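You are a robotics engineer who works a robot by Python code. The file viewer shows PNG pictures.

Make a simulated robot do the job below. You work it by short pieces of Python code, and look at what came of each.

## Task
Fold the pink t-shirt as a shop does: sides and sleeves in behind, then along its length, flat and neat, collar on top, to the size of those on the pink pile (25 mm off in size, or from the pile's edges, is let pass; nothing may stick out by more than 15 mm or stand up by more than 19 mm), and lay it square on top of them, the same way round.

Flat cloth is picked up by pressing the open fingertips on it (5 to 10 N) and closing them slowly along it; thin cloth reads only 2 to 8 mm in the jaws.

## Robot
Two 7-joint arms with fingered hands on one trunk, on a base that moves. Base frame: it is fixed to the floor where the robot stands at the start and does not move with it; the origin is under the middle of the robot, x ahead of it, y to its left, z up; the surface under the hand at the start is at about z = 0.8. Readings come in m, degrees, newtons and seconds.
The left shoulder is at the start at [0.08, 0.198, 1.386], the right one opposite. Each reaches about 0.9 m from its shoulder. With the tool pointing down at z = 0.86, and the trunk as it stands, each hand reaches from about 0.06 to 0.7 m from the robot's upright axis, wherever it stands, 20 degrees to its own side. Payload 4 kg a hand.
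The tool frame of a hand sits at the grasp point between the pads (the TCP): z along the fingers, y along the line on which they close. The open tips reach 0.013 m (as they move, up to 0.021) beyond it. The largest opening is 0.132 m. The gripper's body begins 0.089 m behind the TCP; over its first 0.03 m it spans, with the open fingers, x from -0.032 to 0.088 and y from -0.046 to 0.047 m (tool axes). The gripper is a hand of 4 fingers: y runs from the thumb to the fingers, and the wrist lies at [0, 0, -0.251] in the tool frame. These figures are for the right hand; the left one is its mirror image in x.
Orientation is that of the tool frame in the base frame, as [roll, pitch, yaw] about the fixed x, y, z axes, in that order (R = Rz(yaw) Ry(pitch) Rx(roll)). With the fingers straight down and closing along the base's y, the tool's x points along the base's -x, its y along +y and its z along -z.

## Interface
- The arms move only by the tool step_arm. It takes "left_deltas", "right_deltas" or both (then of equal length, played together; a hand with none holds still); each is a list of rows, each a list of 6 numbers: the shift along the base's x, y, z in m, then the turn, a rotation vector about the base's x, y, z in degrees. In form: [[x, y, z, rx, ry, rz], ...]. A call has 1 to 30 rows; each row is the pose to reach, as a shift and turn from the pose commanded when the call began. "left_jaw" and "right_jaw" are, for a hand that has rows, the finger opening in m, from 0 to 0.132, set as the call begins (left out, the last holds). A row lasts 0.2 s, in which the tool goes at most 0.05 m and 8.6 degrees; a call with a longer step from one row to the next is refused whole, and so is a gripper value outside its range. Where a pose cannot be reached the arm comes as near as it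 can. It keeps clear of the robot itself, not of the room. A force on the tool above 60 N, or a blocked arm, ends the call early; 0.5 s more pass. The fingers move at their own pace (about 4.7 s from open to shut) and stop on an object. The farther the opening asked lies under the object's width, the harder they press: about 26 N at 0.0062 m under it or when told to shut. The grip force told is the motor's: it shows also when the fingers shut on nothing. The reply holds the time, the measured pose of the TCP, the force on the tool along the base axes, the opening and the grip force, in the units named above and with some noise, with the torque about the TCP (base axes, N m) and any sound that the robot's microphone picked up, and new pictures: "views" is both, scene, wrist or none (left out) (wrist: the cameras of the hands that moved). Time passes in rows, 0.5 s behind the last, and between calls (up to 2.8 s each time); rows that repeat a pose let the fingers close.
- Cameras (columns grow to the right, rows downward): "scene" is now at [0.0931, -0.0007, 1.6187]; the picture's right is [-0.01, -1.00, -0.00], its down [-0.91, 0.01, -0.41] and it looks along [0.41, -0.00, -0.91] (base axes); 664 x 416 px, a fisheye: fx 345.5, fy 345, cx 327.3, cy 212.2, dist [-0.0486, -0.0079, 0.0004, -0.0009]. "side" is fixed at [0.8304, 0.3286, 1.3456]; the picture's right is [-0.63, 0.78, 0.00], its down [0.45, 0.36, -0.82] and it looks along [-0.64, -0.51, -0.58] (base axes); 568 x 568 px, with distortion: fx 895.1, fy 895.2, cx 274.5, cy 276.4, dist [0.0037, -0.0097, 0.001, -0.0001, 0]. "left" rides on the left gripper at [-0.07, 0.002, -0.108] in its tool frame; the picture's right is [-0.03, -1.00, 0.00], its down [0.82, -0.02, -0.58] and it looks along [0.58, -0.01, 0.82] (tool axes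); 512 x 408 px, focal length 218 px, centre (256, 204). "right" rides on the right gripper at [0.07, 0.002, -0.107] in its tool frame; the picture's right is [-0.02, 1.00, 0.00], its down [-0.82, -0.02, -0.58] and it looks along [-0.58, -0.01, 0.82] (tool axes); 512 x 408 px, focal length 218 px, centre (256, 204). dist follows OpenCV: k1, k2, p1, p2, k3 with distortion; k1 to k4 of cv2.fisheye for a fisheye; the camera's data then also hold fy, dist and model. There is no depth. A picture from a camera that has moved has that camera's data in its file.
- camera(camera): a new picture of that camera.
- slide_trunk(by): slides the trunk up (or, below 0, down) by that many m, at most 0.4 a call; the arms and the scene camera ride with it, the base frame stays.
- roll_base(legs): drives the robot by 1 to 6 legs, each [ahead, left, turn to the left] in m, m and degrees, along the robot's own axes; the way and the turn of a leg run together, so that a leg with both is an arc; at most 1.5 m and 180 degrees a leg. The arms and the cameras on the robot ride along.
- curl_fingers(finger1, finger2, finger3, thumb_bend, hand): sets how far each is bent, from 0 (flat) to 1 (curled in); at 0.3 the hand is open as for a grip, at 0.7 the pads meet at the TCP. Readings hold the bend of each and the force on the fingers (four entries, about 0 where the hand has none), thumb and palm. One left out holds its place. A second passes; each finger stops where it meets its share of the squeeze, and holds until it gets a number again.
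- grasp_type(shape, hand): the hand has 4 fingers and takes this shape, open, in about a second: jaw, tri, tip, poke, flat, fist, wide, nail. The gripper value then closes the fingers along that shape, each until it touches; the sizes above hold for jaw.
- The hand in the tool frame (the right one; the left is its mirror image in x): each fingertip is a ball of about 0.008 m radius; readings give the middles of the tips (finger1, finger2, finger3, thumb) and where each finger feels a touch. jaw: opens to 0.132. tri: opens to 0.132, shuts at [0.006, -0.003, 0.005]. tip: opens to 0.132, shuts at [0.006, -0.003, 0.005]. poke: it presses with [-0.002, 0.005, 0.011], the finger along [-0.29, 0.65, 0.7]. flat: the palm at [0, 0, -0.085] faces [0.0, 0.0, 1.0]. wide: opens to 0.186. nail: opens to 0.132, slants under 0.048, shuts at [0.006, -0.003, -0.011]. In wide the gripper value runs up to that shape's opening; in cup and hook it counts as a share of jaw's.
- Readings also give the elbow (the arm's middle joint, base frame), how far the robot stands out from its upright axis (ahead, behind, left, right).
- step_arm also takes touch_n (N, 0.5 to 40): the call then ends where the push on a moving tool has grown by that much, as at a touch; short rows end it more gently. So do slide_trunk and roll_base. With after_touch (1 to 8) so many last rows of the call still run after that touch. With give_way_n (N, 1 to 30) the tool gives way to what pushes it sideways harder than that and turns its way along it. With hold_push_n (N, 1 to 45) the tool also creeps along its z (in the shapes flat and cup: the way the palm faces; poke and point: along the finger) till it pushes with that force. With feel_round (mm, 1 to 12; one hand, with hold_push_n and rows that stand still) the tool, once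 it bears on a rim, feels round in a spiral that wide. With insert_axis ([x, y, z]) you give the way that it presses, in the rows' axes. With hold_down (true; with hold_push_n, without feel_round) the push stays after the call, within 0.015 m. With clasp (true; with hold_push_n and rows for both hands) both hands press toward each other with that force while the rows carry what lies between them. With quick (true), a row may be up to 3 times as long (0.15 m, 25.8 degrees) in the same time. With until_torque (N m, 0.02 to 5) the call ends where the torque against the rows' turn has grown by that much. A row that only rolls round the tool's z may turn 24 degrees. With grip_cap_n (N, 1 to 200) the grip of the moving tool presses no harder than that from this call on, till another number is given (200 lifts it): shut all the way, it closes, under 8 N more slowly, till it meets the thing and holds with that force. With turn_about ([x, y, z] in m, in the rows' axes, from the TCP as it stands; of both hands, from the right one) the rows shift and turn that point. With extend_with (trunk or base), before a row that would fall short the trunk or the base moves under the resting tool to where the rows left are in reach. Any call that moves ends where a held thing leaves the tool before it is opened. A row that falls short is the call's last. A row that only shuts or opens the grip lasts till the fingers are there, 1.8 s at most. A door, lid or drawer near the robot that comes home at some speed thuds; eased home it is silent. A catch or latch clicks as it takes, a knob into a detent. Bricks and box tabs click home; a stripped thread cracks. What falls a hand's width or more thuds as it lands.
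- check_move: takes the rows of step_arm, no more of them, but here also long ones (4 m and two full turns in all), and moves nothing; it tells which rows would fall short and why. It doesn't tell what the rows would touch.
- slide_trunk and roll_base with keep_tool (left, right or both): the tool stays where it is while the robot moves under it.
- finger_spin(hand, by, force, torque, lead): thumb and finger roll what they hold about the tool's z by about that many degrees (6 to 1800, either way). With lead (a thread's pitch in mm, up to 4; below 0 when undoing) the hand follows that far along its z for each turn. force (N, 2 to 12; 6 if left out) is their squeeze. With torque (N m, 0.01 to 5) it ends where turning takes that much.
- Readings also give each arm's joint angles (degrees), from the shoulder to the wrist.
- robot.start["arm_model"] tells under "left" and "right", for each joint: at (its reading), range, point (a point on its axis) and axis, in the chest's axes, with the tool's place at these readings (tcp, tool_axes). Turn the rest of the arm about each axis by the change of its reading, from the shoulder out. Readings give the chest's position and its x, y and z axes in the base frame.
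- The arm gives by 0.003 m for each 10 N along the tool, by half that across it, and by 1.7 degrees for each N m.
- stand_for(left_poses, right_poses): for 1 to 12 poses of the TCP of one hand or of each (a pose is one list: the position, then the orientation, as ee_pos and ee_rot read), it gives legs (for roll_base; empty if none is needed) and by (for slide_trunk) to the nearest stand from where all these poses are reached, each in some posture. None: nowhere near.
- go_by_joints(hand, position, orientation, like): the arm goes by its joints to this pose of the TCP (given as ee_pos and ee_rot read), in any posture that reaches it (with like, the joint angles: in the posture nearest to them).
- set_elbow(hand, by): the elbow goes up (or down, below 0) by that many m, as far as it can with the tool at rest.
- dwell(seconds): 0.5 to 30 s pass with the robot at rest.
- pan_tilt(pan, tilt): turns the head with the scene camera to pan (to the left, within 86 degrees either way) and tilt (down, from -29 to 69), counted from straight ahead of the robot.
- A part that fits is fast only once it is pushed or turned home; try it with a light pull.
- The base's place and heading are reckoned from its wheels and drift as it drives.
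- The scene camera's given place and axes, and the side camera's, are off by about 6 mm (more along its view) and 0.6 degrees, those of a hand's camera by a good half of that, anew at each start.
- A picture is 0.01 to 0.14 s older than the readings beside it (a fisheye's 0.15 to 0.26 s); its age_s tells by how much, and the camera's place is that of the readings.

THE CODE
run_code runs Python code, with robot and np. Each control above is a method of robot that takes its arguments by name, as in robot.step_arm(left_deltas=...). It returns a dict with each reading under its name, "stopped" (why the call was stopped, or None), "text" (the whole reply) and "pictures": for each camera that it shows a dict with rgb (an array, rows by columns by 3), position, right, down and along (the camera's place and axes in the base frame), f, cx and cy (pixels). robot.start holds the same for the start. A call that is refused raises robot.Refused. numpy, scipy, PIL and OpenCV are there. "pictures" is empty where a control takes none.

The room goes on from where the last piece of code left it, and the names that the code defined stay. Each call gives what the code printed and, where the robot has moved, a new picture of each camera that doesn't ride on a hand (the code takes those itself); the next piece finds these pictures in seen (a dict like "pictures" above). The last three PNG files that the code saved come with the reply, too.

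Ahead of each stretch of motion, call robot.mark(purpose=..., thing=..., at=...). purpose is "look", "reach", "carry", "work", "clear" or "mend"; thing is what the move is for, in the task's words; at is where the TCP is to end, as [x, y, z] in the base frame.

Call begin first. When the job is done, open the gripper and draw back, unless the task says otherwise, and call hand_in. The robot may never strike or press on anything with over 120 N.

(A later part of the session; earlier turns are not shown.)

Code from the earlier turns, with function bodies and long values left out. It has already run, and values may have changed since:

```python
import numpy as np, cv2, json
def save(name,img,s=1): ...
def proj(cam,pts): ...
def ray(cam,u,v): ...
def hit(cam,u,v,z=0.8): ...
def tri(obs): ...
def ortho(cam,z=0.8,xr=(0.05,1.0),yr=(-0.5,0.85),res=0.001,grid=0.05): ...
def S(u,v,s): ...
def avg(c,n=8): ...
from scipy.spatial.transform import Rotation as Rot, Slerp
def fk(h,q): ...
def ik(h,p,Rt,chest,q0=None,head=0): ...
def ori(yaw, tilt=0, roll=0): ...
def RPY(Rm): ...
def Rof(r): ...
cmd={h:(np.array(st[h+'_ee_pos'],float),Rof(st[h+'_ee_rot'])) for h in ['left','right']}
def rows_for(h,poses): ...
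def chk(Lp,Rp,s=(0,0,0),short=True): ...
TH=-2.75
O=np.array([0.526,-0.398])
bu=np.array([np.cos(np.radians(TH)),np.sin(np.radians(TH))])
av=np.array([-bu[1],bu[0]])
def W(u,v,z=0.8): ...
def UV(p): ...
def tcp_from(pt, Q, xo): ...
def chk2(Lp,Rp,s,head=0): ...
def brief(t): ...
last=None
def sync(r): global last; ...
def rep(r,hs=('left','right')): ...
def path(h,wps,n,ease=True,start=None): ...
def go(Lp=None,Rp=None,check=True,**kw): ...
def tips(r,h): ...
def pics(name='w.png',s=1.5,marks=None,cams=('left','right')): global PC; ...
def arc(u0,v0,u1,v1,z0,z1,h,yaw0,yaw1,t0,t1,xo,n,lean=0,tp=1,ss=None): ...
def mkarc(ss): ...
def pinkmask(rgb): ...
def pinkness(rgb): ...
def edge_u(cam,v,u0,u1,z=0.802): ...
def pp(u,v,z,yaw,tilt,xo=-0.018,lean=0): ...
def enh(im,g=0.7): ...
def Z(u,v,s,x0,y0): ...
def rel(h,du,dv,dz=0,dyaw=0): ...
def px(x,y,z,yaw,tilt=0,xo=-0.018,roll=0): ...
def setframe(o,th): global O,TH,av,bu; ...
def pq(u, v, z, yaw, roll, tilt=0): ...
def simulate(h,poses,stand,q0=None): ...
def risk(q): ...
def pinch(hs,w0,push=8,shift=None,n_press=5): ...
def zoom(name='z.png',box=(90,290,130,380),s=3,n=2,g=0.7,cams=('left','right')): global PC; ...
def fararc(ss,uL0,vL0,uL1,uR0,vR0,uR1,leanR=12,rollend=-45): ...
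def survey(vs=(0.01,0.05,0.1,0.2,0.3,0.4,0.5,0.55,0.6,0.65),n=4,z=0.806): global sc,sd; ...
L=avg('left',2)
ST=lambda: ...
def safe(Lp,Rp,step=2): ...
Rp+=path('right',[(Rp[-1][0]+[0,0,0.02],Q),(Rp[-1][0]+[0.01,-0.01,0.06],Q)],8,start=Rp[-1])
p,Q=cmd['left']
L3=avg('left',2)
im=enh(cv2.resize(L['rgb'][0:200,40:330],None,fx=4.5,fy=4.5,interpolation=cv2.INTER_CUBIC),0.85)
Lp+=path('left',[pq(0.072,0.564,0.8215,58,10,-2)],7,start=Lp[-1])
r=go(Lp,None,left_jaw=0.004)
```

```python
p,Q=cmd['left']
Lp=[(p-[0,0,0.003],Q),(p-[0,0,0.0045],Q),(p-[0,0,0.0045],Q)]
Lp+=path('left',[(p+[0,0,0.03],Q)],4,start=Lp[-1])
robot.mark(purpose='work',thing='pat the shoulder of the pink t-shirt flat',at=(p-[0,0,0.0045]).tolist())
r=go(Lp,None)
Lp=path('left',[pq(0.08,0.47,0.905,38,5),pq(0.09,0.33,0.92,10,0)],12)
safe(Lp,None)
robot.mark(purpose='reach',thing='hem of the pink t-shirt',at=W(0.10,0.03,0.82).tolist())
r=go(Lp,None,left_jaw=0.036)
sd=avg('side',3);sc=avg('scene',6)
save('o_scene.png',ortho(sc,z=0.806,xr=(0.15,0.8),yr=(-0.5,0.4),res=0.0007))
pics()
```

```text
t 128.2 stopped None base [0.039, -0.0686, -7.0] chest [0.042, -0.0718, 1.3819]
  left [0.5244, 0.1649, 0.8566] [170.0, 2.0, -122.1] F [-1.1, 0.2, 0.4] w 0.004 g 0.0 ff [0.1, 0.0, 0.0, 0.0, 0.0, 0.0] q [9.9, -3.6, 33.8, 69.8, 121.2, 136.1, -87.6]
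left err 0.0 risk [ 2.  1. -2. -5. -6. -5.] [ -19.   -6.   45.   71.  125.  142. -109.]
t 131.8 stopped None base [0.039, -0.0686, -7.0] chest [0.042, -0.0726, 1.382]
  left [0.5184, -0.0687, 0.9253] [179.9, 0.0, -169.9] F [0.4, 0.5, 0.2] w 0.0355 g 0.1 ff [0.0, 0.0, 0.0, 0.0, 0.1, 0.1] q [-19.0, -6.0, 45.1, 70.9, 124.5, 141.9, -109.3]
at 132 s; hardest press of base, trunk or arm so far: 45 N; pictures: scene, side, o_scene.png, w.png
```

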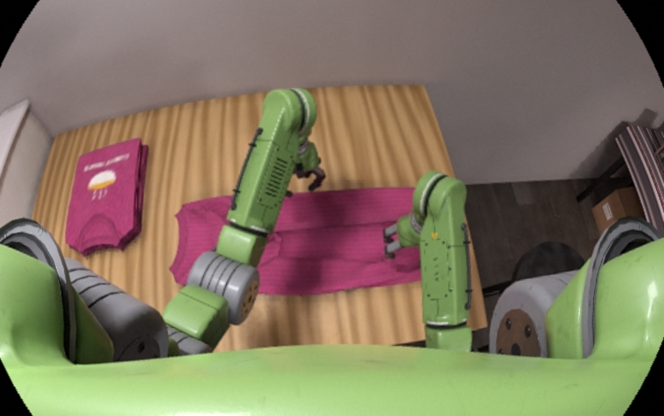

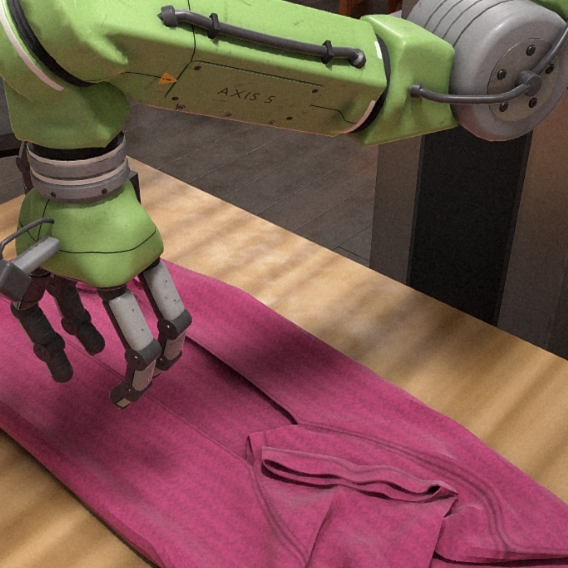

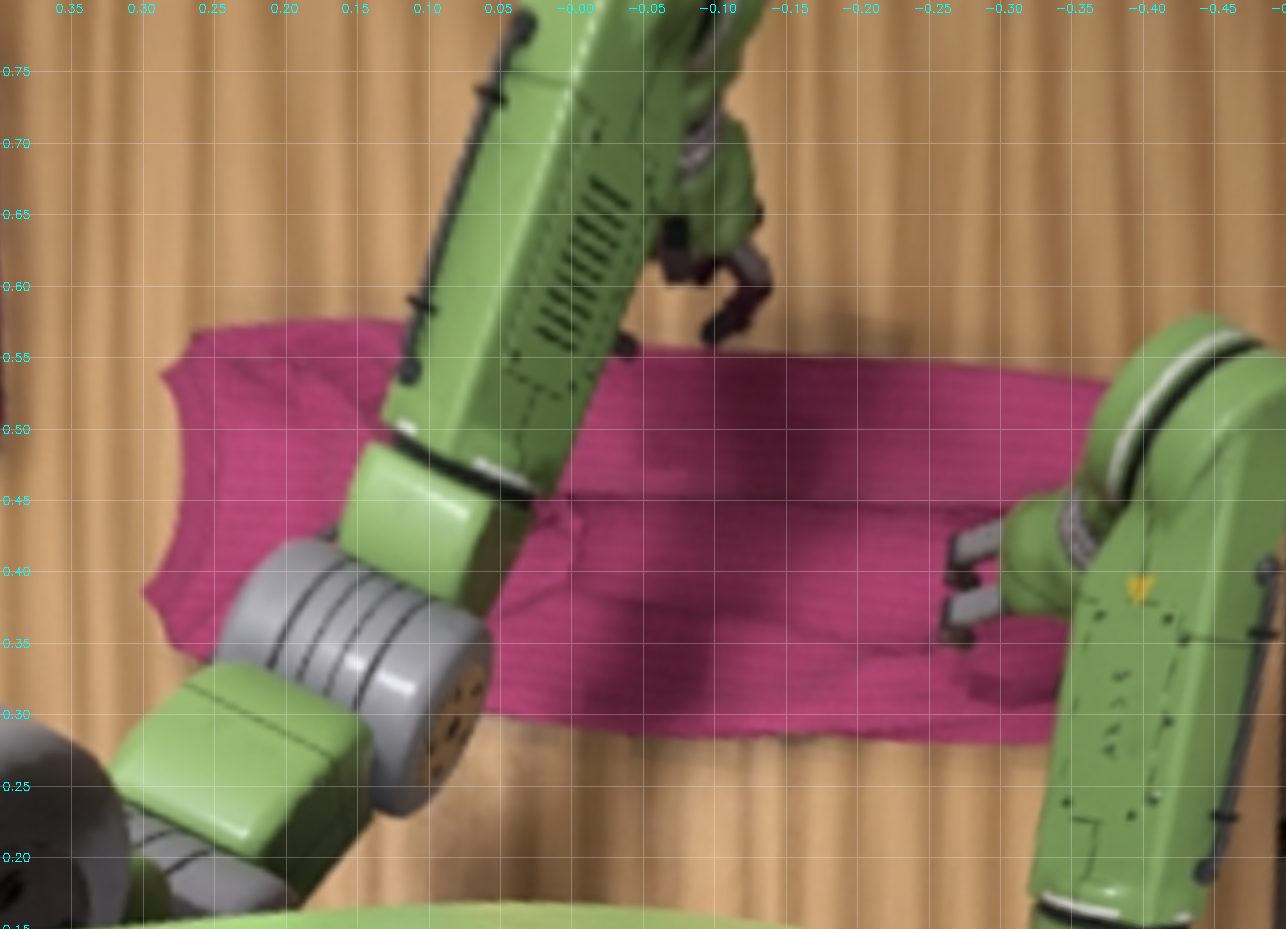

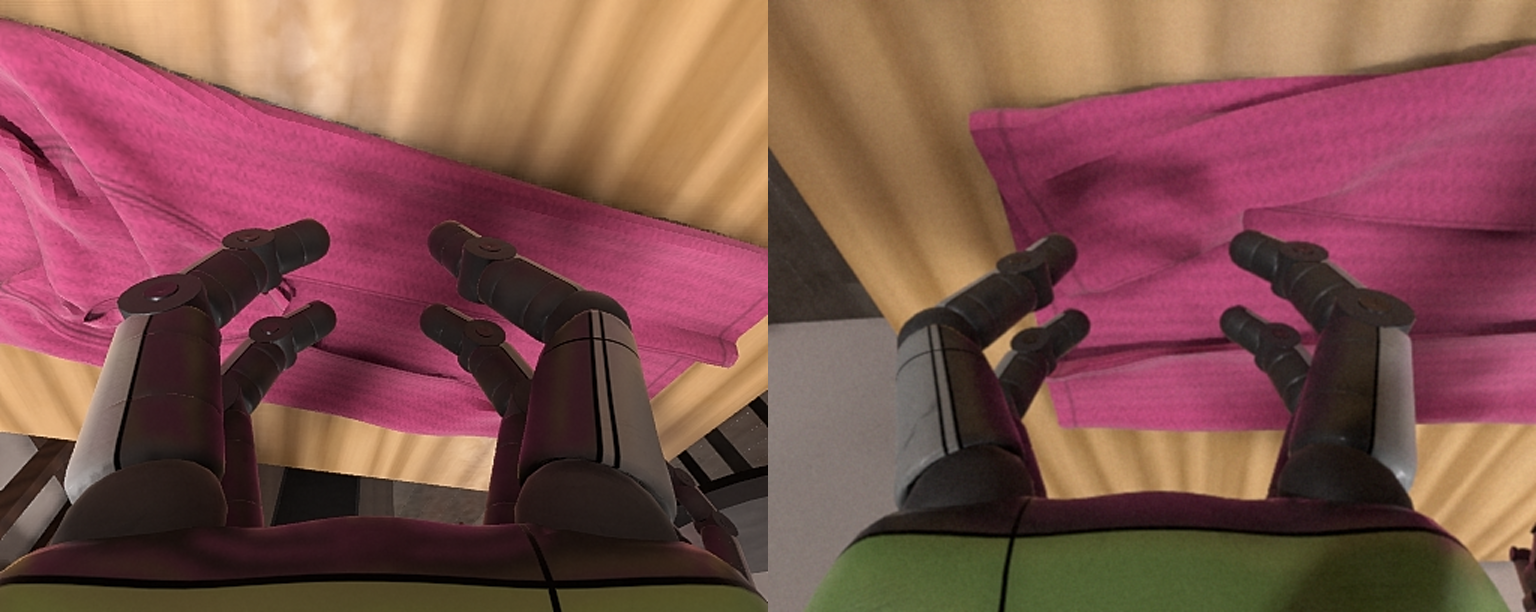

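```python
def body(h,q,stand):
    bx,by,hd,dz=stand;Rc=Rot.from_euler('z',hd,degrees=True).as_matrix();ch=np.array([bx,by,1.386+dz])
    p,Q,pts=fk(h,q);pts=[Rc@x+ch for x in pts];p=Rc@p+ch;Q=Rc@Q
    sp=[]
    for a,b,r in [(pts[1],pts[2],0.07),(pts[2],pts[3],0.07),(pts[4],pts[5],0.048),(pts[5],p-0.04*Q[:,2],0.05)]:
        sp+=[(a+(b-a)*t,r) for t in np.linspace(0,1,6)]
    sp.append((pts[5],0.08));sp.append((p+Q@np.array([0.075 if h=='right' else -0.075,0,-0.107]),0.025))
    return np.array([s[0] for s in sp]),np.array([s[1] for s in sp])
def armgap(ql,qr,stand):
    A,ra=body('left',ql,stand);B,rb=body('right',qr,stand)
    return (np.linalg.norm(A[:,None]-B[None],axis=2)-ra[:,None]-rb[None]).min()
def evalpair(Lp,Rp,stand,ql=None,qr=None):
    a=simulate('left',Lp,stand,ql);b=simulate('right',Rp,stand,qr)
    return ['e%.0f/%.0f r%.0f/%.0f g%.0f'%(x[1],y[1],risk(x[0])*1000,risk(y[0])*1000,armgap(x[0],y[0],stand)*1000) for x,y in zip(a,b)],a,b
def hem(v,z,roll,lean=0):
    return pq(0.098,v,z,TH,roll,lean),pq(-0.085,v,z,TH,roll,-lean)
for hd in [-15,-25,-35]:
  for by in [-0.02,-0.08]:
    stand=(0.04,by,hd,0)
    PP=[hem(0.028,0.81,0),hem(0.08,0.92,0,3),hem(0.14,1.0,0,6),hem(0.2,1.04,0,8),hem(0.26,1.04,0,8)]
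    print(stand,evalpair([p[0] for p in PP],[p[1] for p in PP],stand)[0])
print()
for hd in [-15,-25,-35]:
  for by in [0.42,0.5,0.56]:
    stand=(0.06,by,hd,0)
    PP=[hem(0.50,1.04,0,8),hem(0.50,1.04,-15,8),hem(0.60,0.94,-20,6),hem(0.633,0.85,-20,4),hem(0.633,0.85,-40,4)]
    print(stand,evalpair([p[0] for p in PP],[p[1] for p in PP],stand)[0])
```

```text
(0.04, -0.02, -15, 0) ['e22/0 r-0/15 g-2', 'e0/0 r-0/1 g29', 'e0/0 r-0/-31 g34', 'e0/0 r-0/-65 g31', 'e0/0 r-0/-82 g12']
(0.04, -0.08, -15, 0) ['e1/0 r-0/-2 g18', 'e0/0 r-0/-26 g20', 'e0/0 r-0/-61 g27', 'e0/0 r-0/-86 g20', 'e0/0 r-6/-88 g-7']
(0.04, -0.02, -25, 0) ['e7/0 r-0/-3 g14', 'e0/0 r-0/-19 g31', 'e0/0 r-0/-47 g40', 'e0/0 r-0/-72 g38', 'e0/0 r-5/-80 g16']
(0.04, -0.08, -25, 0) ['e0/0 r-0/-16 g13', 'e0/0 r-0/-39 g24', 'e0/0 r-0/-68 g30', 'e0/0 r-6/-85 g20', 'e1/0 r-5/-78 g-5']
(0.04, -0.02, -35, 0) ['e0/0 r-0/-10 g22', 'e0/0 r-0/-28 g32', 'e0/0 r-0/-53 g42', 'e0/0 r-3/-71 g39', 'e1/0 r-0/-71 g16']
(0.04, -0.08, -35, 0) ['e0/0 r-0/-21 g12', 'e0/0 r-0/-43 g25', 'e0/0 r-5/-66 g30', 'e2/0 r-1/-76 g20', 'e10/0 r11/-64 g-2']

(0.06, 0.42, -15, 0) ['e0/0 r-0/12 g57', 'e0/0 r-0/-24 g51', 'e0/0 r-0/-64 g10', 'e1/0 r-0/-54 g-21', 'e24/0 r-0/-45 g-83']
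(0.06, 0.5, -15, 0) ['e21/0 r-0/42 g63', 'e3/0 r-0/16 g53', 'e0/0 r-0/-38 g22', 'e7/0 r-0/-41 g-12', 'e26/0 r-0/-48 g-63']
(0.06, 0.56, -15, 0) ['e42/0 r-0/48 g47', 'e26/0 r-0/34 g46', 'e8/0 r-0/-12 g19', 'e16/0 r-0/-22 g-6', 'e28/0 r-0/-40 g-54']
(0.06, 0.42, -25, 0) ['e0/0 r-0/-16 g63', 'e0/0 r-0/-44 g58', 'e0/0 r-0/-64 g13', 'e0/0 r-0/-48 g-20', 'e22/0 r-0/-30 g-84']
(0.06, 0.5, -25, 0) ['e7/0 r-0/11 g70', 'e0/0 r-0/-11 g62', 'e0/0 r-0/-47 g27', 'e3/0 r-0/-43 g-4', 'e23/0 r-0/-41 g-62']
(0.06, 0.56, -25, 0) ['e27/0 r-0/20 g60', 'e9/0 r-0/7 g62', 'e0/0 r-0/-28 g34', 'e8/0 r-0/-31 g1', 'e24/0 r-0/-38 g-54']
(0.06, 0.42, -35, 0) ['e0/0 r-0/-31 g67', 'e0/0 r-0/-51 g61', 'e0/0 r-0/-56 g12', 'e0/0 r0/-37 g-24', 'e20/0 r0/-12 g-84']
(0.06, 0.5, -35, 0) ['e0/0 r-0/-8 g72', 'e0/0 r-0/-24 g67', 'e0/0 r-0/-46 g28', 'e0/0 r-0/-37 g0', 'e21/0 r-0/-27 g-65']
(0.06, 0.56, -35, 0) ['e12/0 r-0/1 g77', 'e0/0 r-0/-9 g69', 'e0/0 r-0/-33 g37', 'e3/0 r-0/-30 g7', 'e22/0 r-0/-28 g-52']
at 132 s; hardest press of base, trunk or arm so far: 45 N; pictures: none, as the robot has not moved
```

```python
def hem(v,z,roll,lean=0,rollR=None):
    return pq(0.102,v,z,TH,roll,lean),pq(-0.088,v,z,TH,roll if rollR is None else rollR,-lean)
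s1=(0.04,-0.03,-33,0)
PP=[hem(0.028,0.86,0,2),hem(0.028,0.81,0,2),hem(0.07,0.91,0,4),hem(0.16,1.02,0,6)]
t,a,b=evalpair([p[0] for p in PP],[p[1] for p in PP],s1);print(t,np.round(a[1][0]),np.round(b[1][0]),np.round(a[-1][0]),np.round(b[-1][0]))
for by in [0.48,0.52]:
  for rl,rr_ in [(-15,-15),(-25,-12),(-30,-20)]:
    s2=(0.065,by,-33,0)
    PP=[hem(0.53,1.02,0,6),hem(0.60,0.94,rl*0.6,6,rr_*0.6),hem(0.633,0.85,rl,5,rr_),hem(0.70,0.84,0,5)]
    t,a2,b2=evalpair([p[0] for p in PP],[p[1] for p in PP],s2,a[-1][0],b[-1][0]);print(by,rl,rr_,t,np.round(a2[2][0]),np.round(b2[2][0]))
R=avg('right',4);L=avg('left',2)
for u,v in [(970,113),(1057,428),(1048,378),(1015,245)]: p=hit(R,*S(u-768,v,1.5),z=0.806);print(p,UV(p))
```

```text
['e0/0 r-0/-14 g36', 'e0/0 r-0/-12 g38', 'e0/0 r-0/-28 g43', 'e0/0 r-1/-66 g40'] [-24.  44.   2.  30. 154.  92. -66.] [-13. -19.  31.  83. 142. 115.  37.] [ -13.   -2.   77.   34.  122.  150. -110.] [-37. -40.  77.  84. 112. 156.  33.]
0.48 -15 -15 ['e0/0 r-0/-19 g59', 'e0/0 r-0/-46 g36', 'e0/0 r-0/-46 g10', 'e0/0 r-0/-44 g10'] [ -8.   6.  36.  50. 161. 106. -87.] [-41. -25.  47.  75. 124. 118.  63.]
0.48 -25 -12 ['e0/0 r-0/-19 g59', 'e0/0 r-0/-45 g56', 'e6/0 r-0/-45 g34', 'e0/0 r-0/-44 g13'] [ -6.  24. -12.  88. 163. 112. -90.] [-39. -25.  47.  76. 128. 118.  61.]
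0.48 -30 -20 ['e0/0 r-0/-19 g59', 'e0/0 r-0/-49 g47', 'e11/0 r-0/-46 g5', 'e0/0 r-0/-43 g13'] [ -6.  23. -12.  90. 163. 112. -90.] [-45. -23.  47.  73. 118. 120.  65.]
0.52 -15 -15 ['e0/0 r-0/-8 g63', 'e0/0 r-0/-36 g44', 'e0/0 r-0/-41 g20', 'e0/0 r-0/-39 g21'] [-12.  16.  25.  50. 162. 104. -83.] [-34. -26.  48.  75. 126. 115.  58.]
0.52 -25 -12 ['e0/0 r-0/-8 g63', 'e0/0 r-0/-34 g64', 'e8/0 r-0/-39 g40', 'e0/0 r-0/-39 g22'] [-11.  29. -12.  82. 163. 108. -84.] [-32. -26.  48.  76. 129. 115.  56.]
0.52 -30 -20 ['e0/0 r-0/-8 g63', 'e0/0 r-0/-39 g55', 'e13/0 r-0/-43 g11', 'e0/0 r-0/-39 g22'] [-11.  27. -12.  85. 163. 107. -83.] [-38. -25.  47.  73. 121. 116.  60.]
[ 0.282  -0.3811  0.806 ] [-0.1146 -0.0043]
[ 0.5306 -0.4118  0.806 ] [ 0.1357 -0.0106]
[ 0.465  -0.3998  0.806 ] [ 0.0693 -0.0051]
[ 0.3506 -0.3844  0.806 ] [-0.0461 -0.0009]
at 132 s; hardest press of base, trunk or arm so far: 45 N; pictures: none, as the robot has not moved
```

```python
def leg_to(x,y,hd,r=None):
    r=r or last;x0,y0,h0=r['robot x, y, heading']
    a=np.radians(hd-h0);d=np.array([x-x0,y-y0]);m=np.radians(h0)+a/2
    k=1 if abs(a)<1e-6 else (a/2)/np.sin(a/2)
    return [float(k*(d[0]*np.cos(m)+d[1]*np.sin(m))),float(k*(-d[0]*np.sin(m)+d[1]*np.cos(m))),float(hd-h0)]
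gL,gR=hem(0.026,0.85,0,2)
robot.mark(purpose='reach',thing='hem corners of the pink t-shirt',at=[gL[0][0],gL[0][1],0.82])
r=robot.roll_base(legs=[leg_to(0.038,-0.03,-33)]);sync(r);rep(r)
Lp=path('left',[gL],10);Rp=path('right',[gR],10)
print(evalpair(Lp[1::2],Rp[1::2],ST())[0])
r=go(Lp,Rp,right_jaw=0.036)
mk={h:np.c_[tips(r,h)[:,:2],np.full(4,0.806)] for h in ['left','right']}
pics(marks=mk)
```

```text
t 133.5 stopped None base [0.0419, -0.0302, -32.4] chest [0.0406, -0.0339, 1.3819]
  left [0.4737, -0.233, 0.9252] [179.9, 0.0, 164.9] F [0.5, 1.2, 0.7] w 0.0355 g 0.0 ff [0.1, 0.0, 0.1, 0.0, 0.0, 0.1] q [-19.0, -5.9, 45.0, 70.8, 124.5, 141.9, -109.3]
  right [0.2193, -0.3707, 0.88] [-179.7, -0.1, 149.3] F [0.0, -0.1, -0.1] w 0.06 g 0.1 ff [0.1, 0.0, 0.0, 0.1, 0.0, 0.0] q [-2.1, -37.2, 42.0, 100.9, 129.9, 134.2, 40.7]
['e0/0 r-1/-7 g115', 'e0/0 r-0/-10 g90', 'e0/0 r-0/-13 g67', 'e0/0 r-0/-14 g51', 'e0/0 r-0/-14 g36']
t 136.4 stopped None base [0.0418, -0.0302, -32.3] chest [0.0412, -0.035, 1.3819]
  left [0.5004, -0.3722, 0.855] [179.8, -2.0, 174.6] F [1.8, 1.5, -0.5] w 0.0355 g 0.0 ff [0.1, 0.0, 0.0, 0.1, 0.1, 0.0] q [-25.3, 36.5, 10.3, 40.5, 147.1, 107.4, -72.2]
  right [0.311, -0.3533, 0.8549] [-179.8, 2.0, 174.2] F [-1.7, -0.3, -1.5] w 0.035 g 0.1 ff [0.0, 0.0, 0.0, 0.0, 0.1, 0.1] q [-12.5, -22.9, 37.7, 88.0, 135.9, 125.7, 31.9]
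at 136 s; hardest press of base, trunk or arm so far: 45 N; pictures: scene, side, w.png
```

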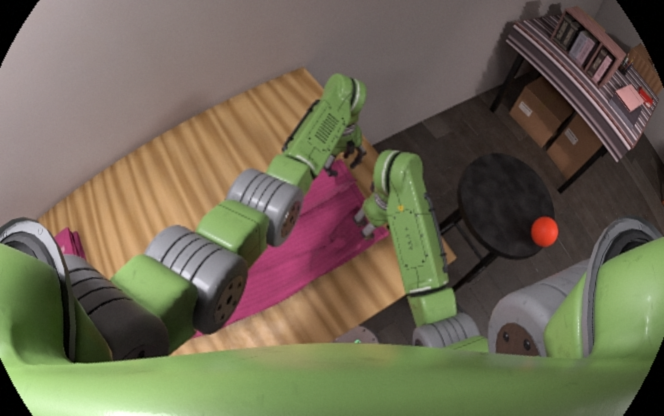

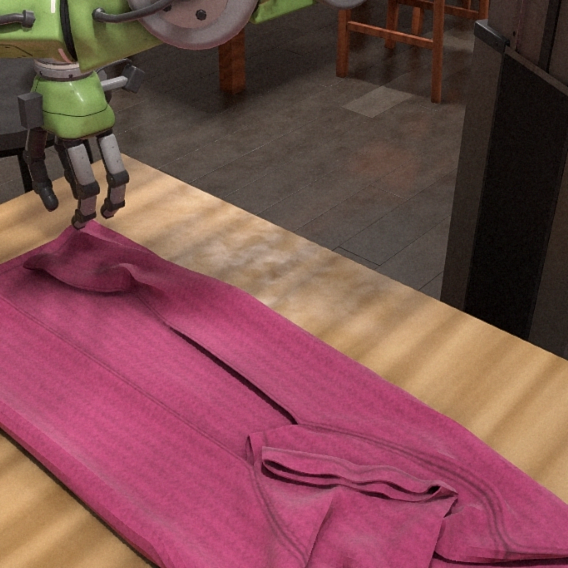

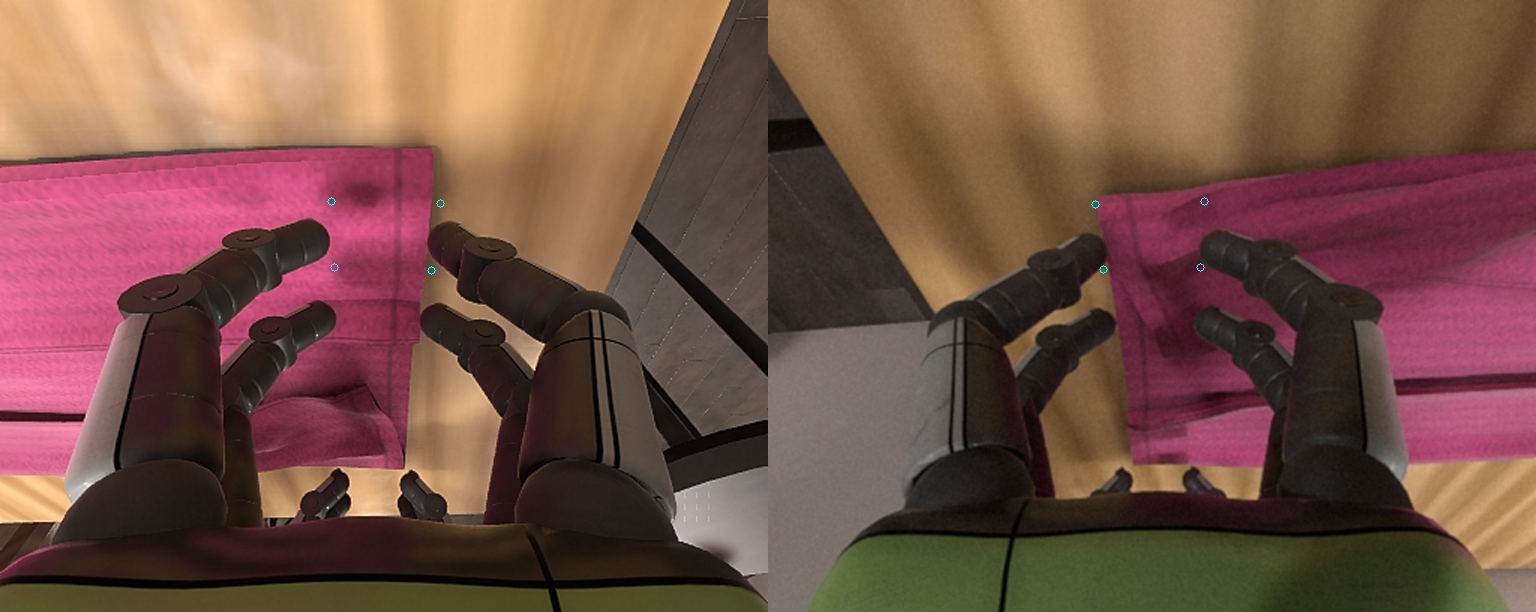

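```python
def hitL(cam,u,v,z): return hit(cam,u+4,v+1,z)     # left camera reads 4 px off at the fingertips
def hitR(cam,u,v,z): return hit(cam,u,v-4,z)
for n,(u,v),z in [('far corner',(433,149),0.808),('hem',(424,270),0.806),('near corner',(404,467),0.808),('far fold',(10,161),0.81),('flap near corner',(368,384),0.818)]:
    p=hitL(PC['left'],*S(u,v,1.5),z);print('L',n,p,UV(p))
for n,(u,v),z in [('near corner',(1097,196),0.808),('hem',(1110,272),0.803),('far corner',(1133,463),0.808),('near fold',(1530,151),0.81)]:
    p=hitR(PC['right'],*S(u-768,v,1.5),z);print('R',n,p,UV(p))
print([UV(p) for p in tips(last,'left')],[UV(p) for p in tips(last,'right')])
zoom(box=(70,330,150,400))
```

```text
L far corner [ 0.5402 -0.3986  0.808 ] [0.1441 0.0034]
L hem [ 0.4786 -0.396   0.806 ] [0.0825 0.0001]
L near corner [ 0.2654 -0.3805  0.808 ] [-0.1312 -0.0053]
L far fold [ 0.5481 -0.2146  0.81  ] [0.134  0.1874]
L flap near corner [ 0.3992 -0.3586  0.818 ] [-0.0002  0.0295]
R near corner [ 0.2837 -0.3746  0.808 ] [-0.1136  0.0023]
R hem [ 0.3266 -0.378   0.803 ] [-0.0706  0.0032]
R far corner [ 0.5197 -0.3965  0.808 ] [0.1235 0.0036]
R near fold [ 0.2876 -0.1905  0.81  ] [-0.1277  0.1859]
[array([0.1199, 0.0517]), array([0.0837, 0.0526]), array([ 0.0837, -0.0005]), array([ 0.1207, -0.0002])] [array([-0.1064,  0.0522]), array([-0.0702,  0.0521]), array([-0.0704, -0.0002]), array([-0.1065,  0.0001])]
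at 136 s; hardest press of base, trunk or arm so far: 45 N; pictures: z.png
```

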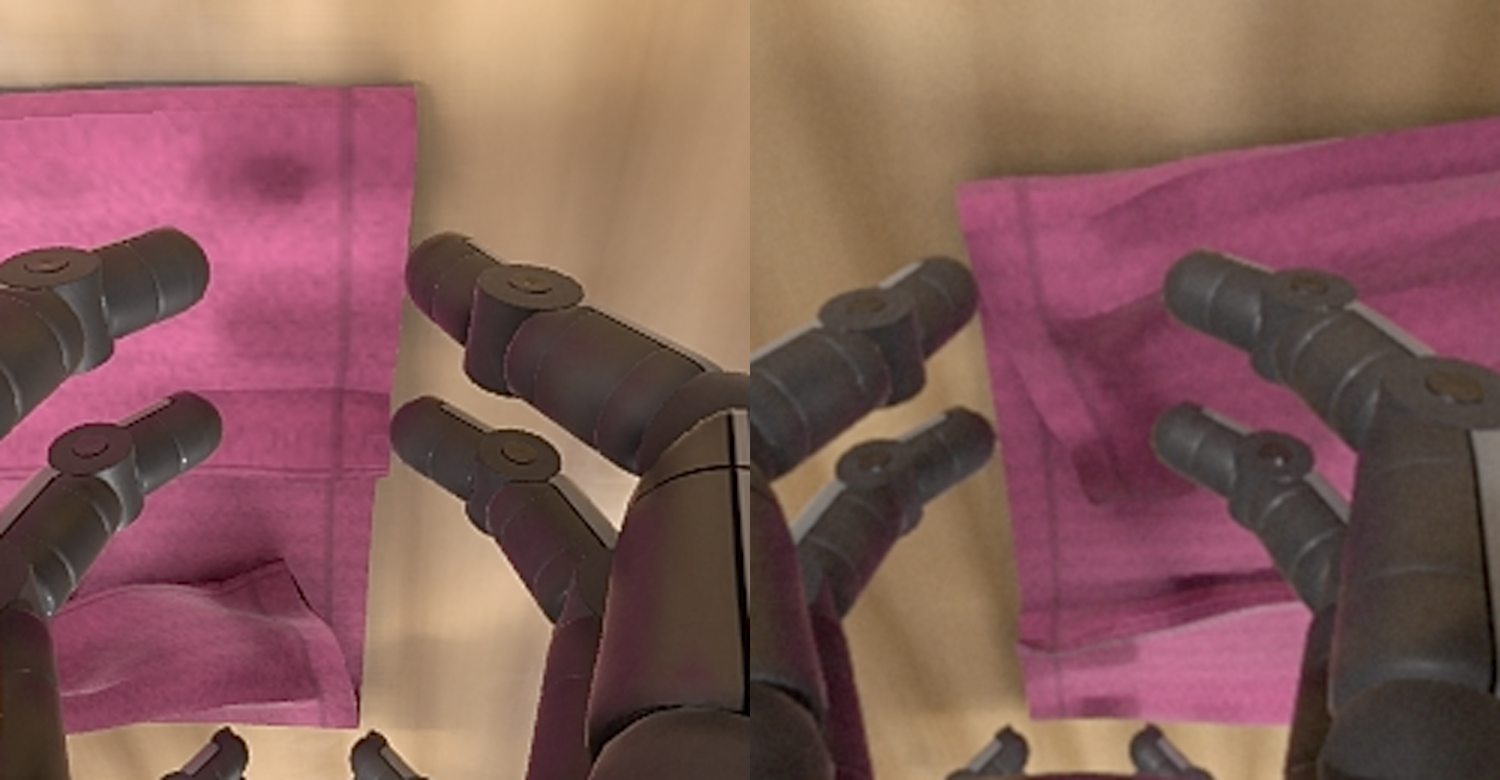

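```python
setframe(O+0.004*bu+0.006*av,TH)
gL=pq(0.103,0.028,0.8175,TH,0,1.5);gR=pq(-0.088,0.029,0.8175,TH,0,-1.5)
robot.mark(purpose='reach',thing='hem corners of the pink t-shirt',at=gL[0].tolist())
r=go(path('left',[gL],5),path('right',[gR],5))
robot.mark(purpose='work',thing='pinch up the hem corners of the pink t-shirt',at=(gL[0]+np.r_[0.014*av,0]).tolist())
r=pinch(['left','right'],0.036,shift={'left':np.r_[0.014*av,0],'right':np.r_[0.014*av,0]})
zoom(box=(70,330,130,380))
```

```text
t 137.9 stopped None base [0.0418, -0.0302, -32.3] chest [0.0412, -0.035, 1.382]
  left [0.5063, -0.3648, 0.8223] [179.9, -1.6, 174.6] F [-0.8, 1.1, 1.5] w 0.0355 g 0.1 ff [0.0, 0.1, 0.0, 0.1, 0.0, 0.0] q [-24.4, 39.3, 5.1, 36.8, 151.0, 98.7, -69.1]
  right [0.316, -0.3442, 0.8231] [180.0, 1.4, 174.2] F [-2.1, 0.9, 1.3] w 0.035 g 0.0 ff [0.1, 0.0, 0.0, 0.0, 0.1, 0.0] q [-14.3, -19.9, 32.8, 85.1, 139.9, 119.1, 37.5]
t 139.2 stopped None base [0.0418, -0.0302, -32.3] chest [0.0403, -0.034, 1.3821]
  left [0.5063, -0.3649, 0.8184] [-179.9, -1.4, 174.7] F [1.3, 0.6, 4.7] w 0.0365 g 0.1 ff [0.1, 0.0, 0.0, 0.0, 0.0, 0.0] q [-24.5, 40.1, 4.1, 35.8, 151.7, 97.0, -68.3]
  right [0.3156, -0.3439, 0.8184] [179.9, 1.5, 174.2] F [0.4, 0.0, 5.3] w 0.0375 g 0.2 ff [0.0, 0.0, 0.0, 0.0, 0.0, 0.0] q [-14.2, -19.5, 32.0, 84.7, 140.7, 117.8, 38.1]
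left tips z [0.8132 0.8143 0.8148 0.8126]
right tips z [0.8128 0.8143 0.8139 0.8125]
t 141.7 stopped None base [0.0418, -0.0302, -32.3] chest [0.0394, -0.033, 1.382]
  left [0.5078, -0.3515, 0.819] [-179.9, -1.4, 174.7] F [0.6, 1.9, 7.3] w 0.0032 g 26.1 ff [0.0, 0.1, 0.0, 0.0, 0.0, 0.0] q [-23.5, 35.8, 6.9, 39.7, 150.4, 100.1, -70.6]
  right [0.3182, -0.3289, 0.8186] [179.9, 1.5, 174.2] F [-1.7, 2.1, 9.1] w 0.0055 g 19.0 ff [0.0, 0.0, 0.1, 0.0, 0.0, 0.0] q [-16.7, -19.6, 31.7, 85.1, 140.6, 117.8, 40.6]
left gaps 0.016301533670179617 0.017210461934532725 centre [ 0.5077 -0.3527  0.8142] [0.1032 0.04  ]
right gaps 0.022325993818865013 0.018721378154398782 centre [ 0.3181 -0.3318  0.8126] [-0.0875  0.0423]
at 142 s; hardest press of base, trunk or arm so far: 45 N; pictures: scene, side, z.png
```

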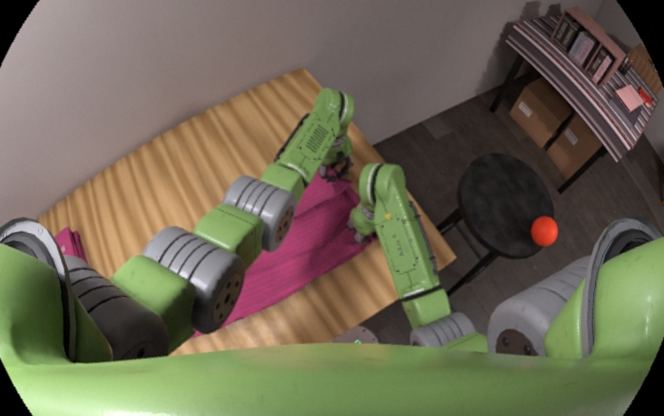

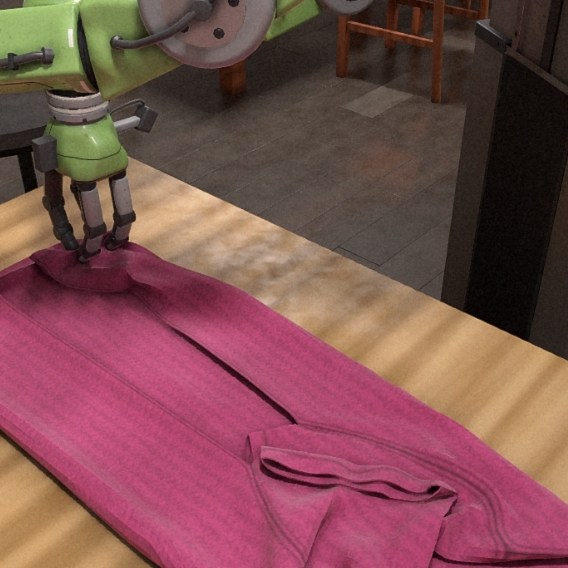

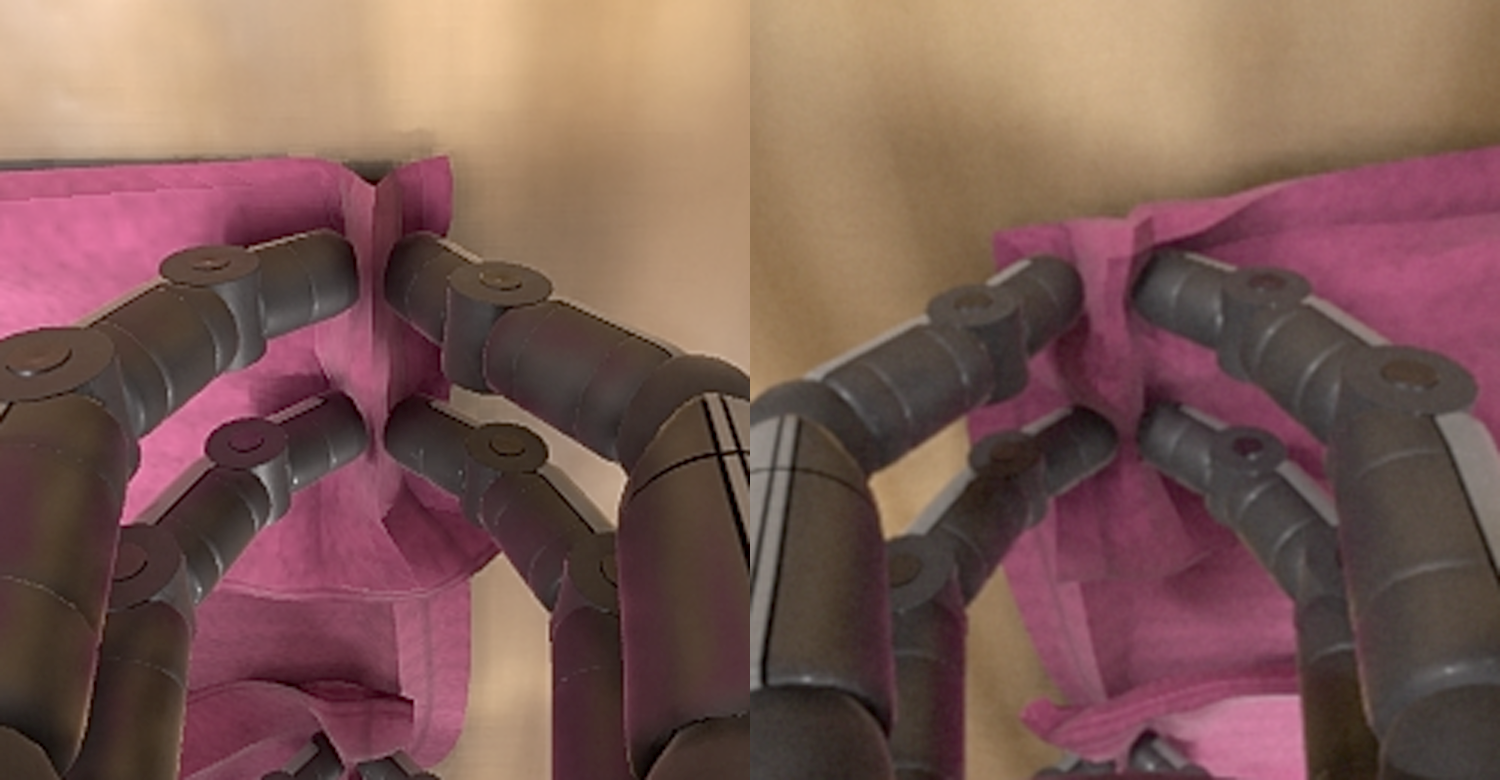

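```python
for h in ['left','right']:
    cmd[h]=(cmd[h][0]-np.array([0,0,0.0003*last[h+'_force'][2]]),cmd[h][1])
def hem(v,z,roll,lean=0,rollR=None):
    return pq(0.103,v,z,TH,roll,lean),pq(-0.0875,v+0.002,z,TH,roll if rollR is None else rollR,-lean)
PP=[hem(0.046,0.86,0,2),hem(0.085,0.94,0,4),hem(0.165,1.02,0,5)]
Lp=path('left',[p[0] for p in PP],14);Rp=path('right',[p[1] for p in PP],14)
print(evalpair(Lp[1::3],Rp[1::3],ST())[0])
robot.mark(purpose='work',thing='fold the pink t-shirt along its length',at=W(0.103,0.63,0.855).tolist())
r=go(Lp,Rp)
pics()
```

```text
['e0/0 r-0/-17 g28', 'e0/0 r-0/-23 g34', 'e0/0 r-0/-38 g39', 'e0/0 r-0/-55 g36', 'e0/0 r-1/-65 g33']
t 145.8 stopped None base [0.0418, -0.0302, -32.3] chest [0.0411, -0.0338, 1.3855]
  left [0.5195, -0.2274, 1.0235] [-180.0, -4.9, 174.4] F [0.8, 2.4, -0.5] w 0.003 g 26.0 ff [0.0, 0.0, 0.0, 0.0, 0.0, 0.1] q [-12.1, -0.9, 66.4, 49.1, 108.5, 164.8, -124.7]
  right [0.3294, -0.2087, 1.0236] [-180.0, 5.1, 174.5] F [-1.3, -0.2, -1.3] w 0.005 g 25.8 ff [0.1, 0.1, 0.0, 0.0, 0.0, 0.1] q [-39.2, -37.0, 74.5, 85.2, 106.3, 162.0, 29.3]
at 147 s; hardest press of base, trunk or arm so far: 45 N; pictures: scene, side, w.png
```

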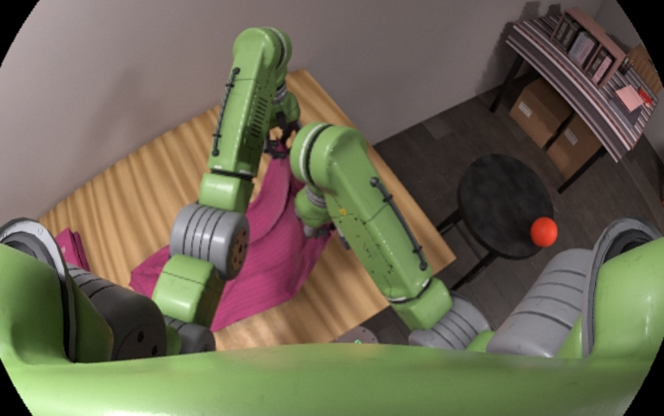

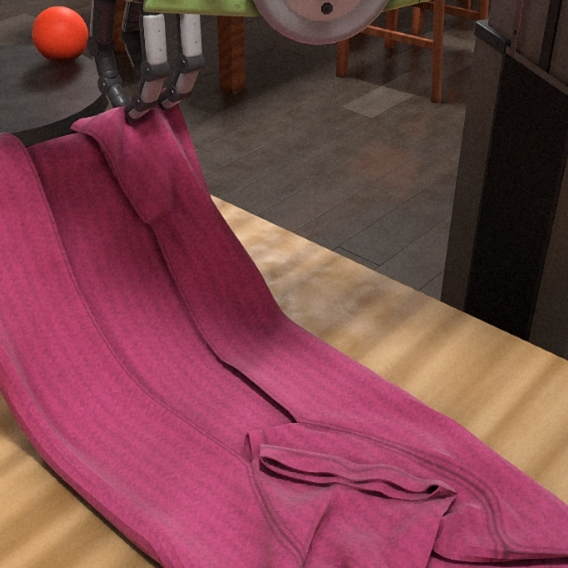

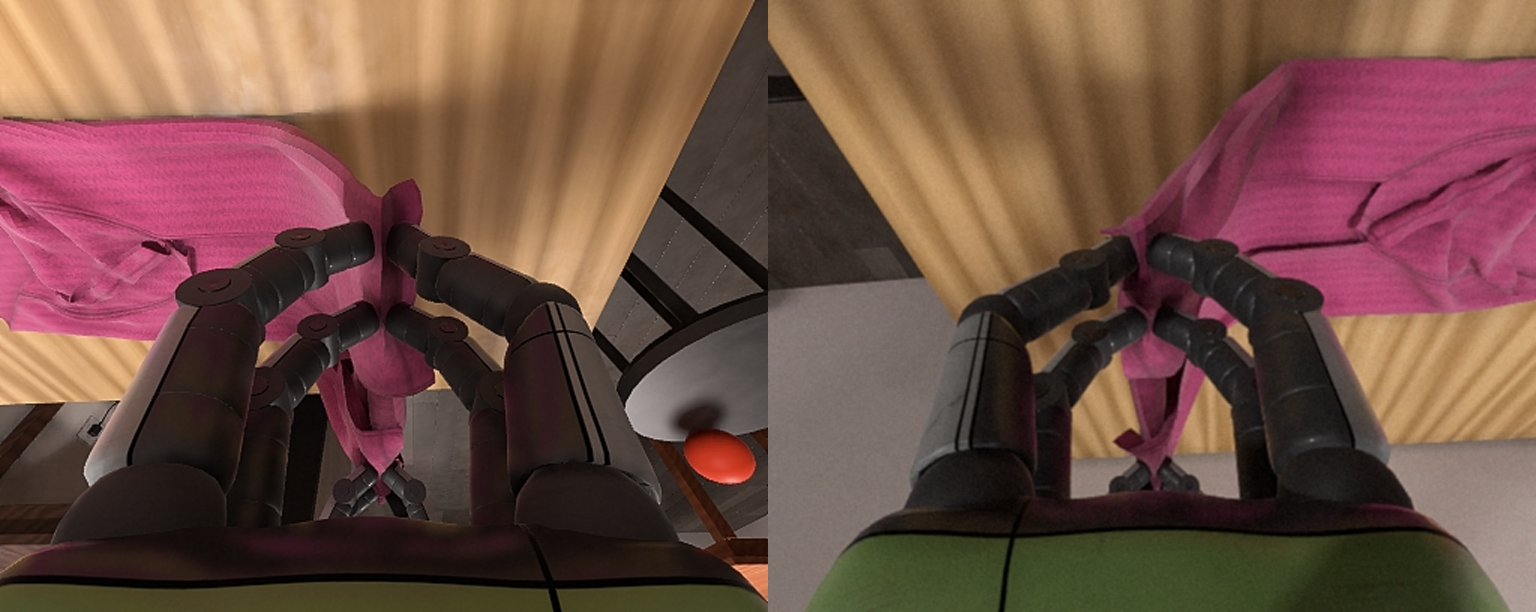

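```python
x0,y0,h0=last['robot x, y, heading']
robot.mark(purpose='work',thing='fold the pink t-shirt along its length',at=W(0.103,0.63,0.855).tolist())
r=robot.roll_base(legs=[leg_to(x0-0.01,y0+0.16,h0)],keep_tool='both');sync(r);rep(r)
print([UV(tips(r,h).mean(0)) for h in ['left','right']])
if r['stopped'] is None:
    x0,y0,h0=last['robot x, y, heading'];dv=0.525-UV(tips(r,'left').mean(0))[1]
    r=robot.roll_base(legs=[leg_to(x0+dv*av[0],y0+dv*av[1],h0)]);sync(r);rep(r)
    print([UV(tips(r,h).mean(0)) for h in ['left','right']])
pics()
```

```text
t 151.0 stopped None base [0.0263, 0.1313, -32.1] chest [0.0315, 0.1252, 1.3855]
  left [0.5199, -0.2271, 1.0229] [-180.0, -5.0, 174.5] F [0.1, 0.9, 0.3] w 0.003 g 25.9 ff [0.1, 0.0, 0.1, 0.0, 0.0, 0.0] q [-22.7, 44.4, 19.0, 43.3, 128.8, 141.5, -94.5]
  right [0.3297, -0.2083, 1.0229] [-179.8, 4.9, 174.7] F [0.0, 0.2, -2.1] w 0.005 g 25.6 ff [0.0, 0.0, 0.0, 0.0, 0.0, 0.1] q [-11.1, -31.7, 76.8, 75.7, 114.1, 156.1, 7.7]
[array([0.1029, 0.1649]), array([-0.0874,  0.1627])]
t 153.8 stopped None base [0.0624, 0.4878, -31.6] chest [0.0684, 0.4878, 1.3855]
  left [0.5595, 0.1389, 1.0234] [-179.9, -4.9, 174.9] F [-0.8, 1.4, 0.0] w 0.003 g 26.5 ff [0.1, 0.1, 0.0, 0.0, 0.0, 0.1] q [-22.7, 44.3, 19.0, 43.4, 128.8, 141.6, -94.6]
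  right [0.3692, 0.1563, 1.0235] [-179.7, 4.9, 175.1] F [0.4, 0.8, -0.1] w 0.005 g 26.3 ff [0.0, 0.1, 0.0, 0.0, 0.0, 0.0] q [-11.1, -31.7, 76.8, 75.7, 114.1, 156.2, 7.7]
[array([0.1066, 0.533 ]), array([-0.0837,  0.5294])]
at 154 s; hardest press of base, trunk or arm so far: 45 N; pictures: scene, side, w.png
```

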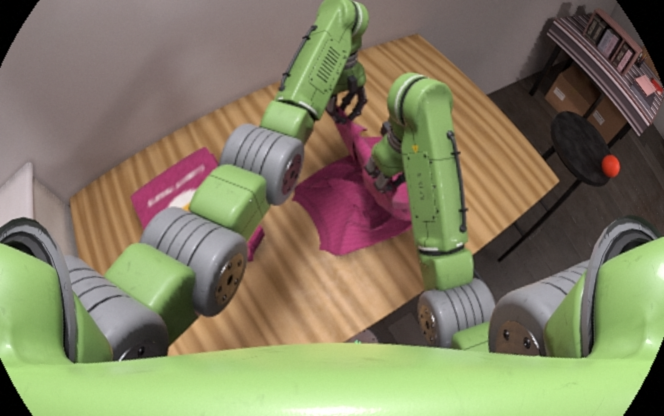

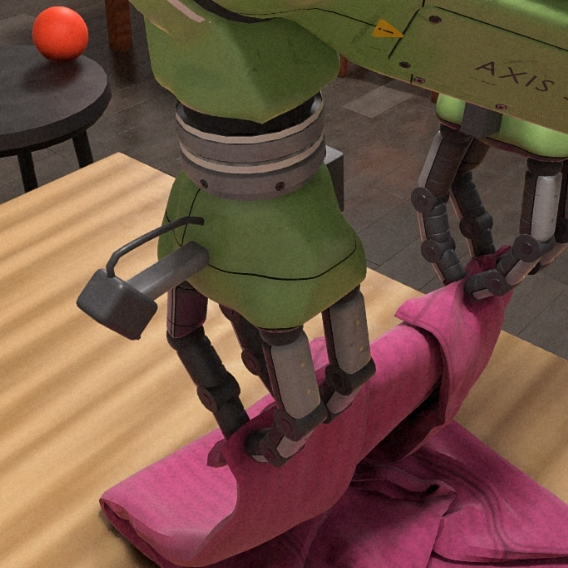

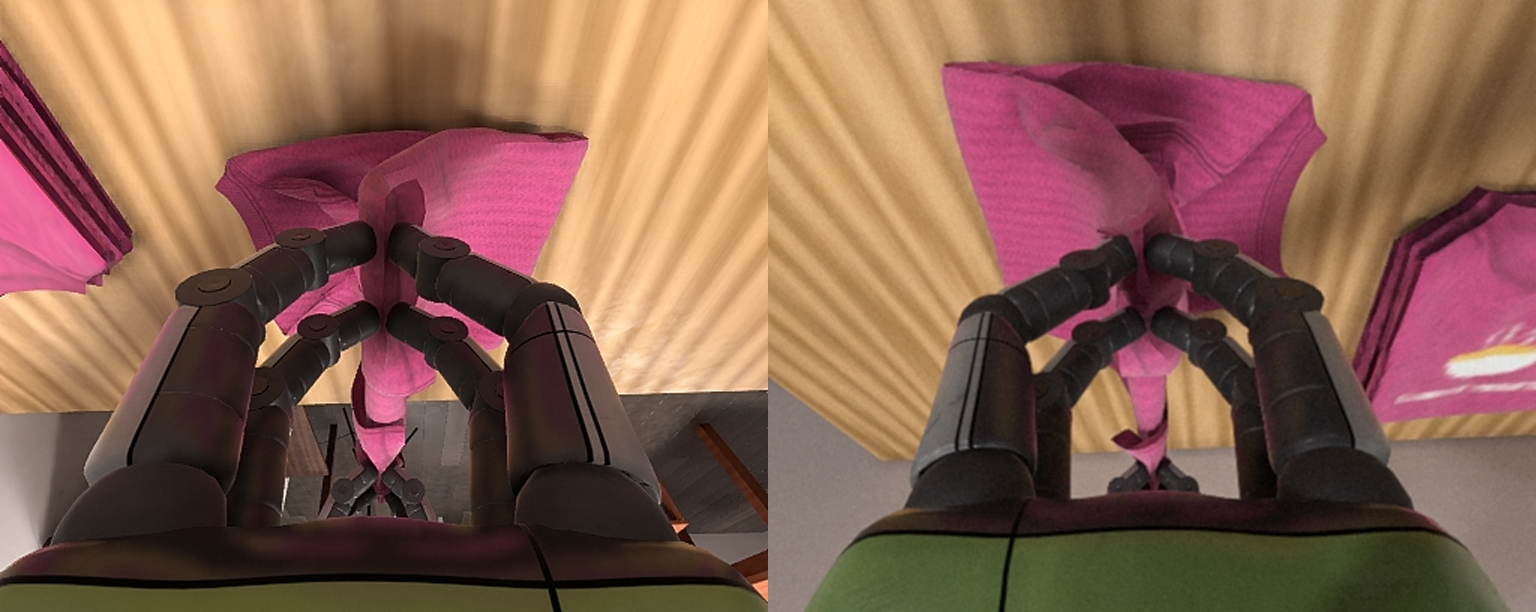

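```python
L=PC['left'];R=PC['right'];sc=avg('scene',6);P2=dict(scene=sc,left=L,right=R)
for n,(u,v),z in [('far collar tip',(215,186),0.802),('far fold top',(229,159),0.806),('fold far corner',(588,138),0.812)]:
    p=hitL(L,*S(u,v,1.5),z);print('L',n,p,UV(p))
for n,(u,v),z in [('near collar tip',(1327,138),0.802),('near fold top',(1311,95),0.806),('fold near corner',(943,66),0.812)]:
    p=hitR(R,*S(u-768,v,1.5),z);print('R',n,p,UV(p))
for n,(u,v),z in [('far collar tip',(293,200),0.802),('near collar tip',(320,249),0.802)]:
    p=hit(sc,u,v,z);print('S',n,p,UV(p))
save('o_scene.png',ortho(sc,z=0.803,xr=(0.15,1.0),yr=(-0.2,0.8),res=0.0008))
save('o_l.png',ortho(L,z=0.803,xr=(0.25,0.9),yr=(-0.2,0.7),res=0.0008))
save('o_r.png',ortho(R,z=0.803,xr=(0.25,0.9),yr=(-0.2,0.7),res=0.0008))
```

```text
L far collar tip [0.5289 0.3019 0.802 ] [0.0604 0.6935]
L far fold top [0.554  0.2771 0.806 ] [0.0878 0.6713]
L fold far corner [ 0.5532 -0.045   0.812 ] [0.1185 0.3507]
R near collar tip [0.3774 0.311  0.802 ] [-0.0912  0.6878]
R near fold top [0.3423 0.2889 0.806 ] [-0.124   0.6624]
R fold near corner [0.2913 0.004  0.812 ] [-0.1469  0.3738]
S far collar tip [0.5314 0.3022 0.802 ] [0.0629 0.694 ]
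S near collar tip [0.3784 0.3129 0.802 ] [-0.0904  0.6898]
at 154 s; hardest press of base, trunk or arm so far: 45 N; pictures: o_scene.png, o_l.png, o_r.png
```

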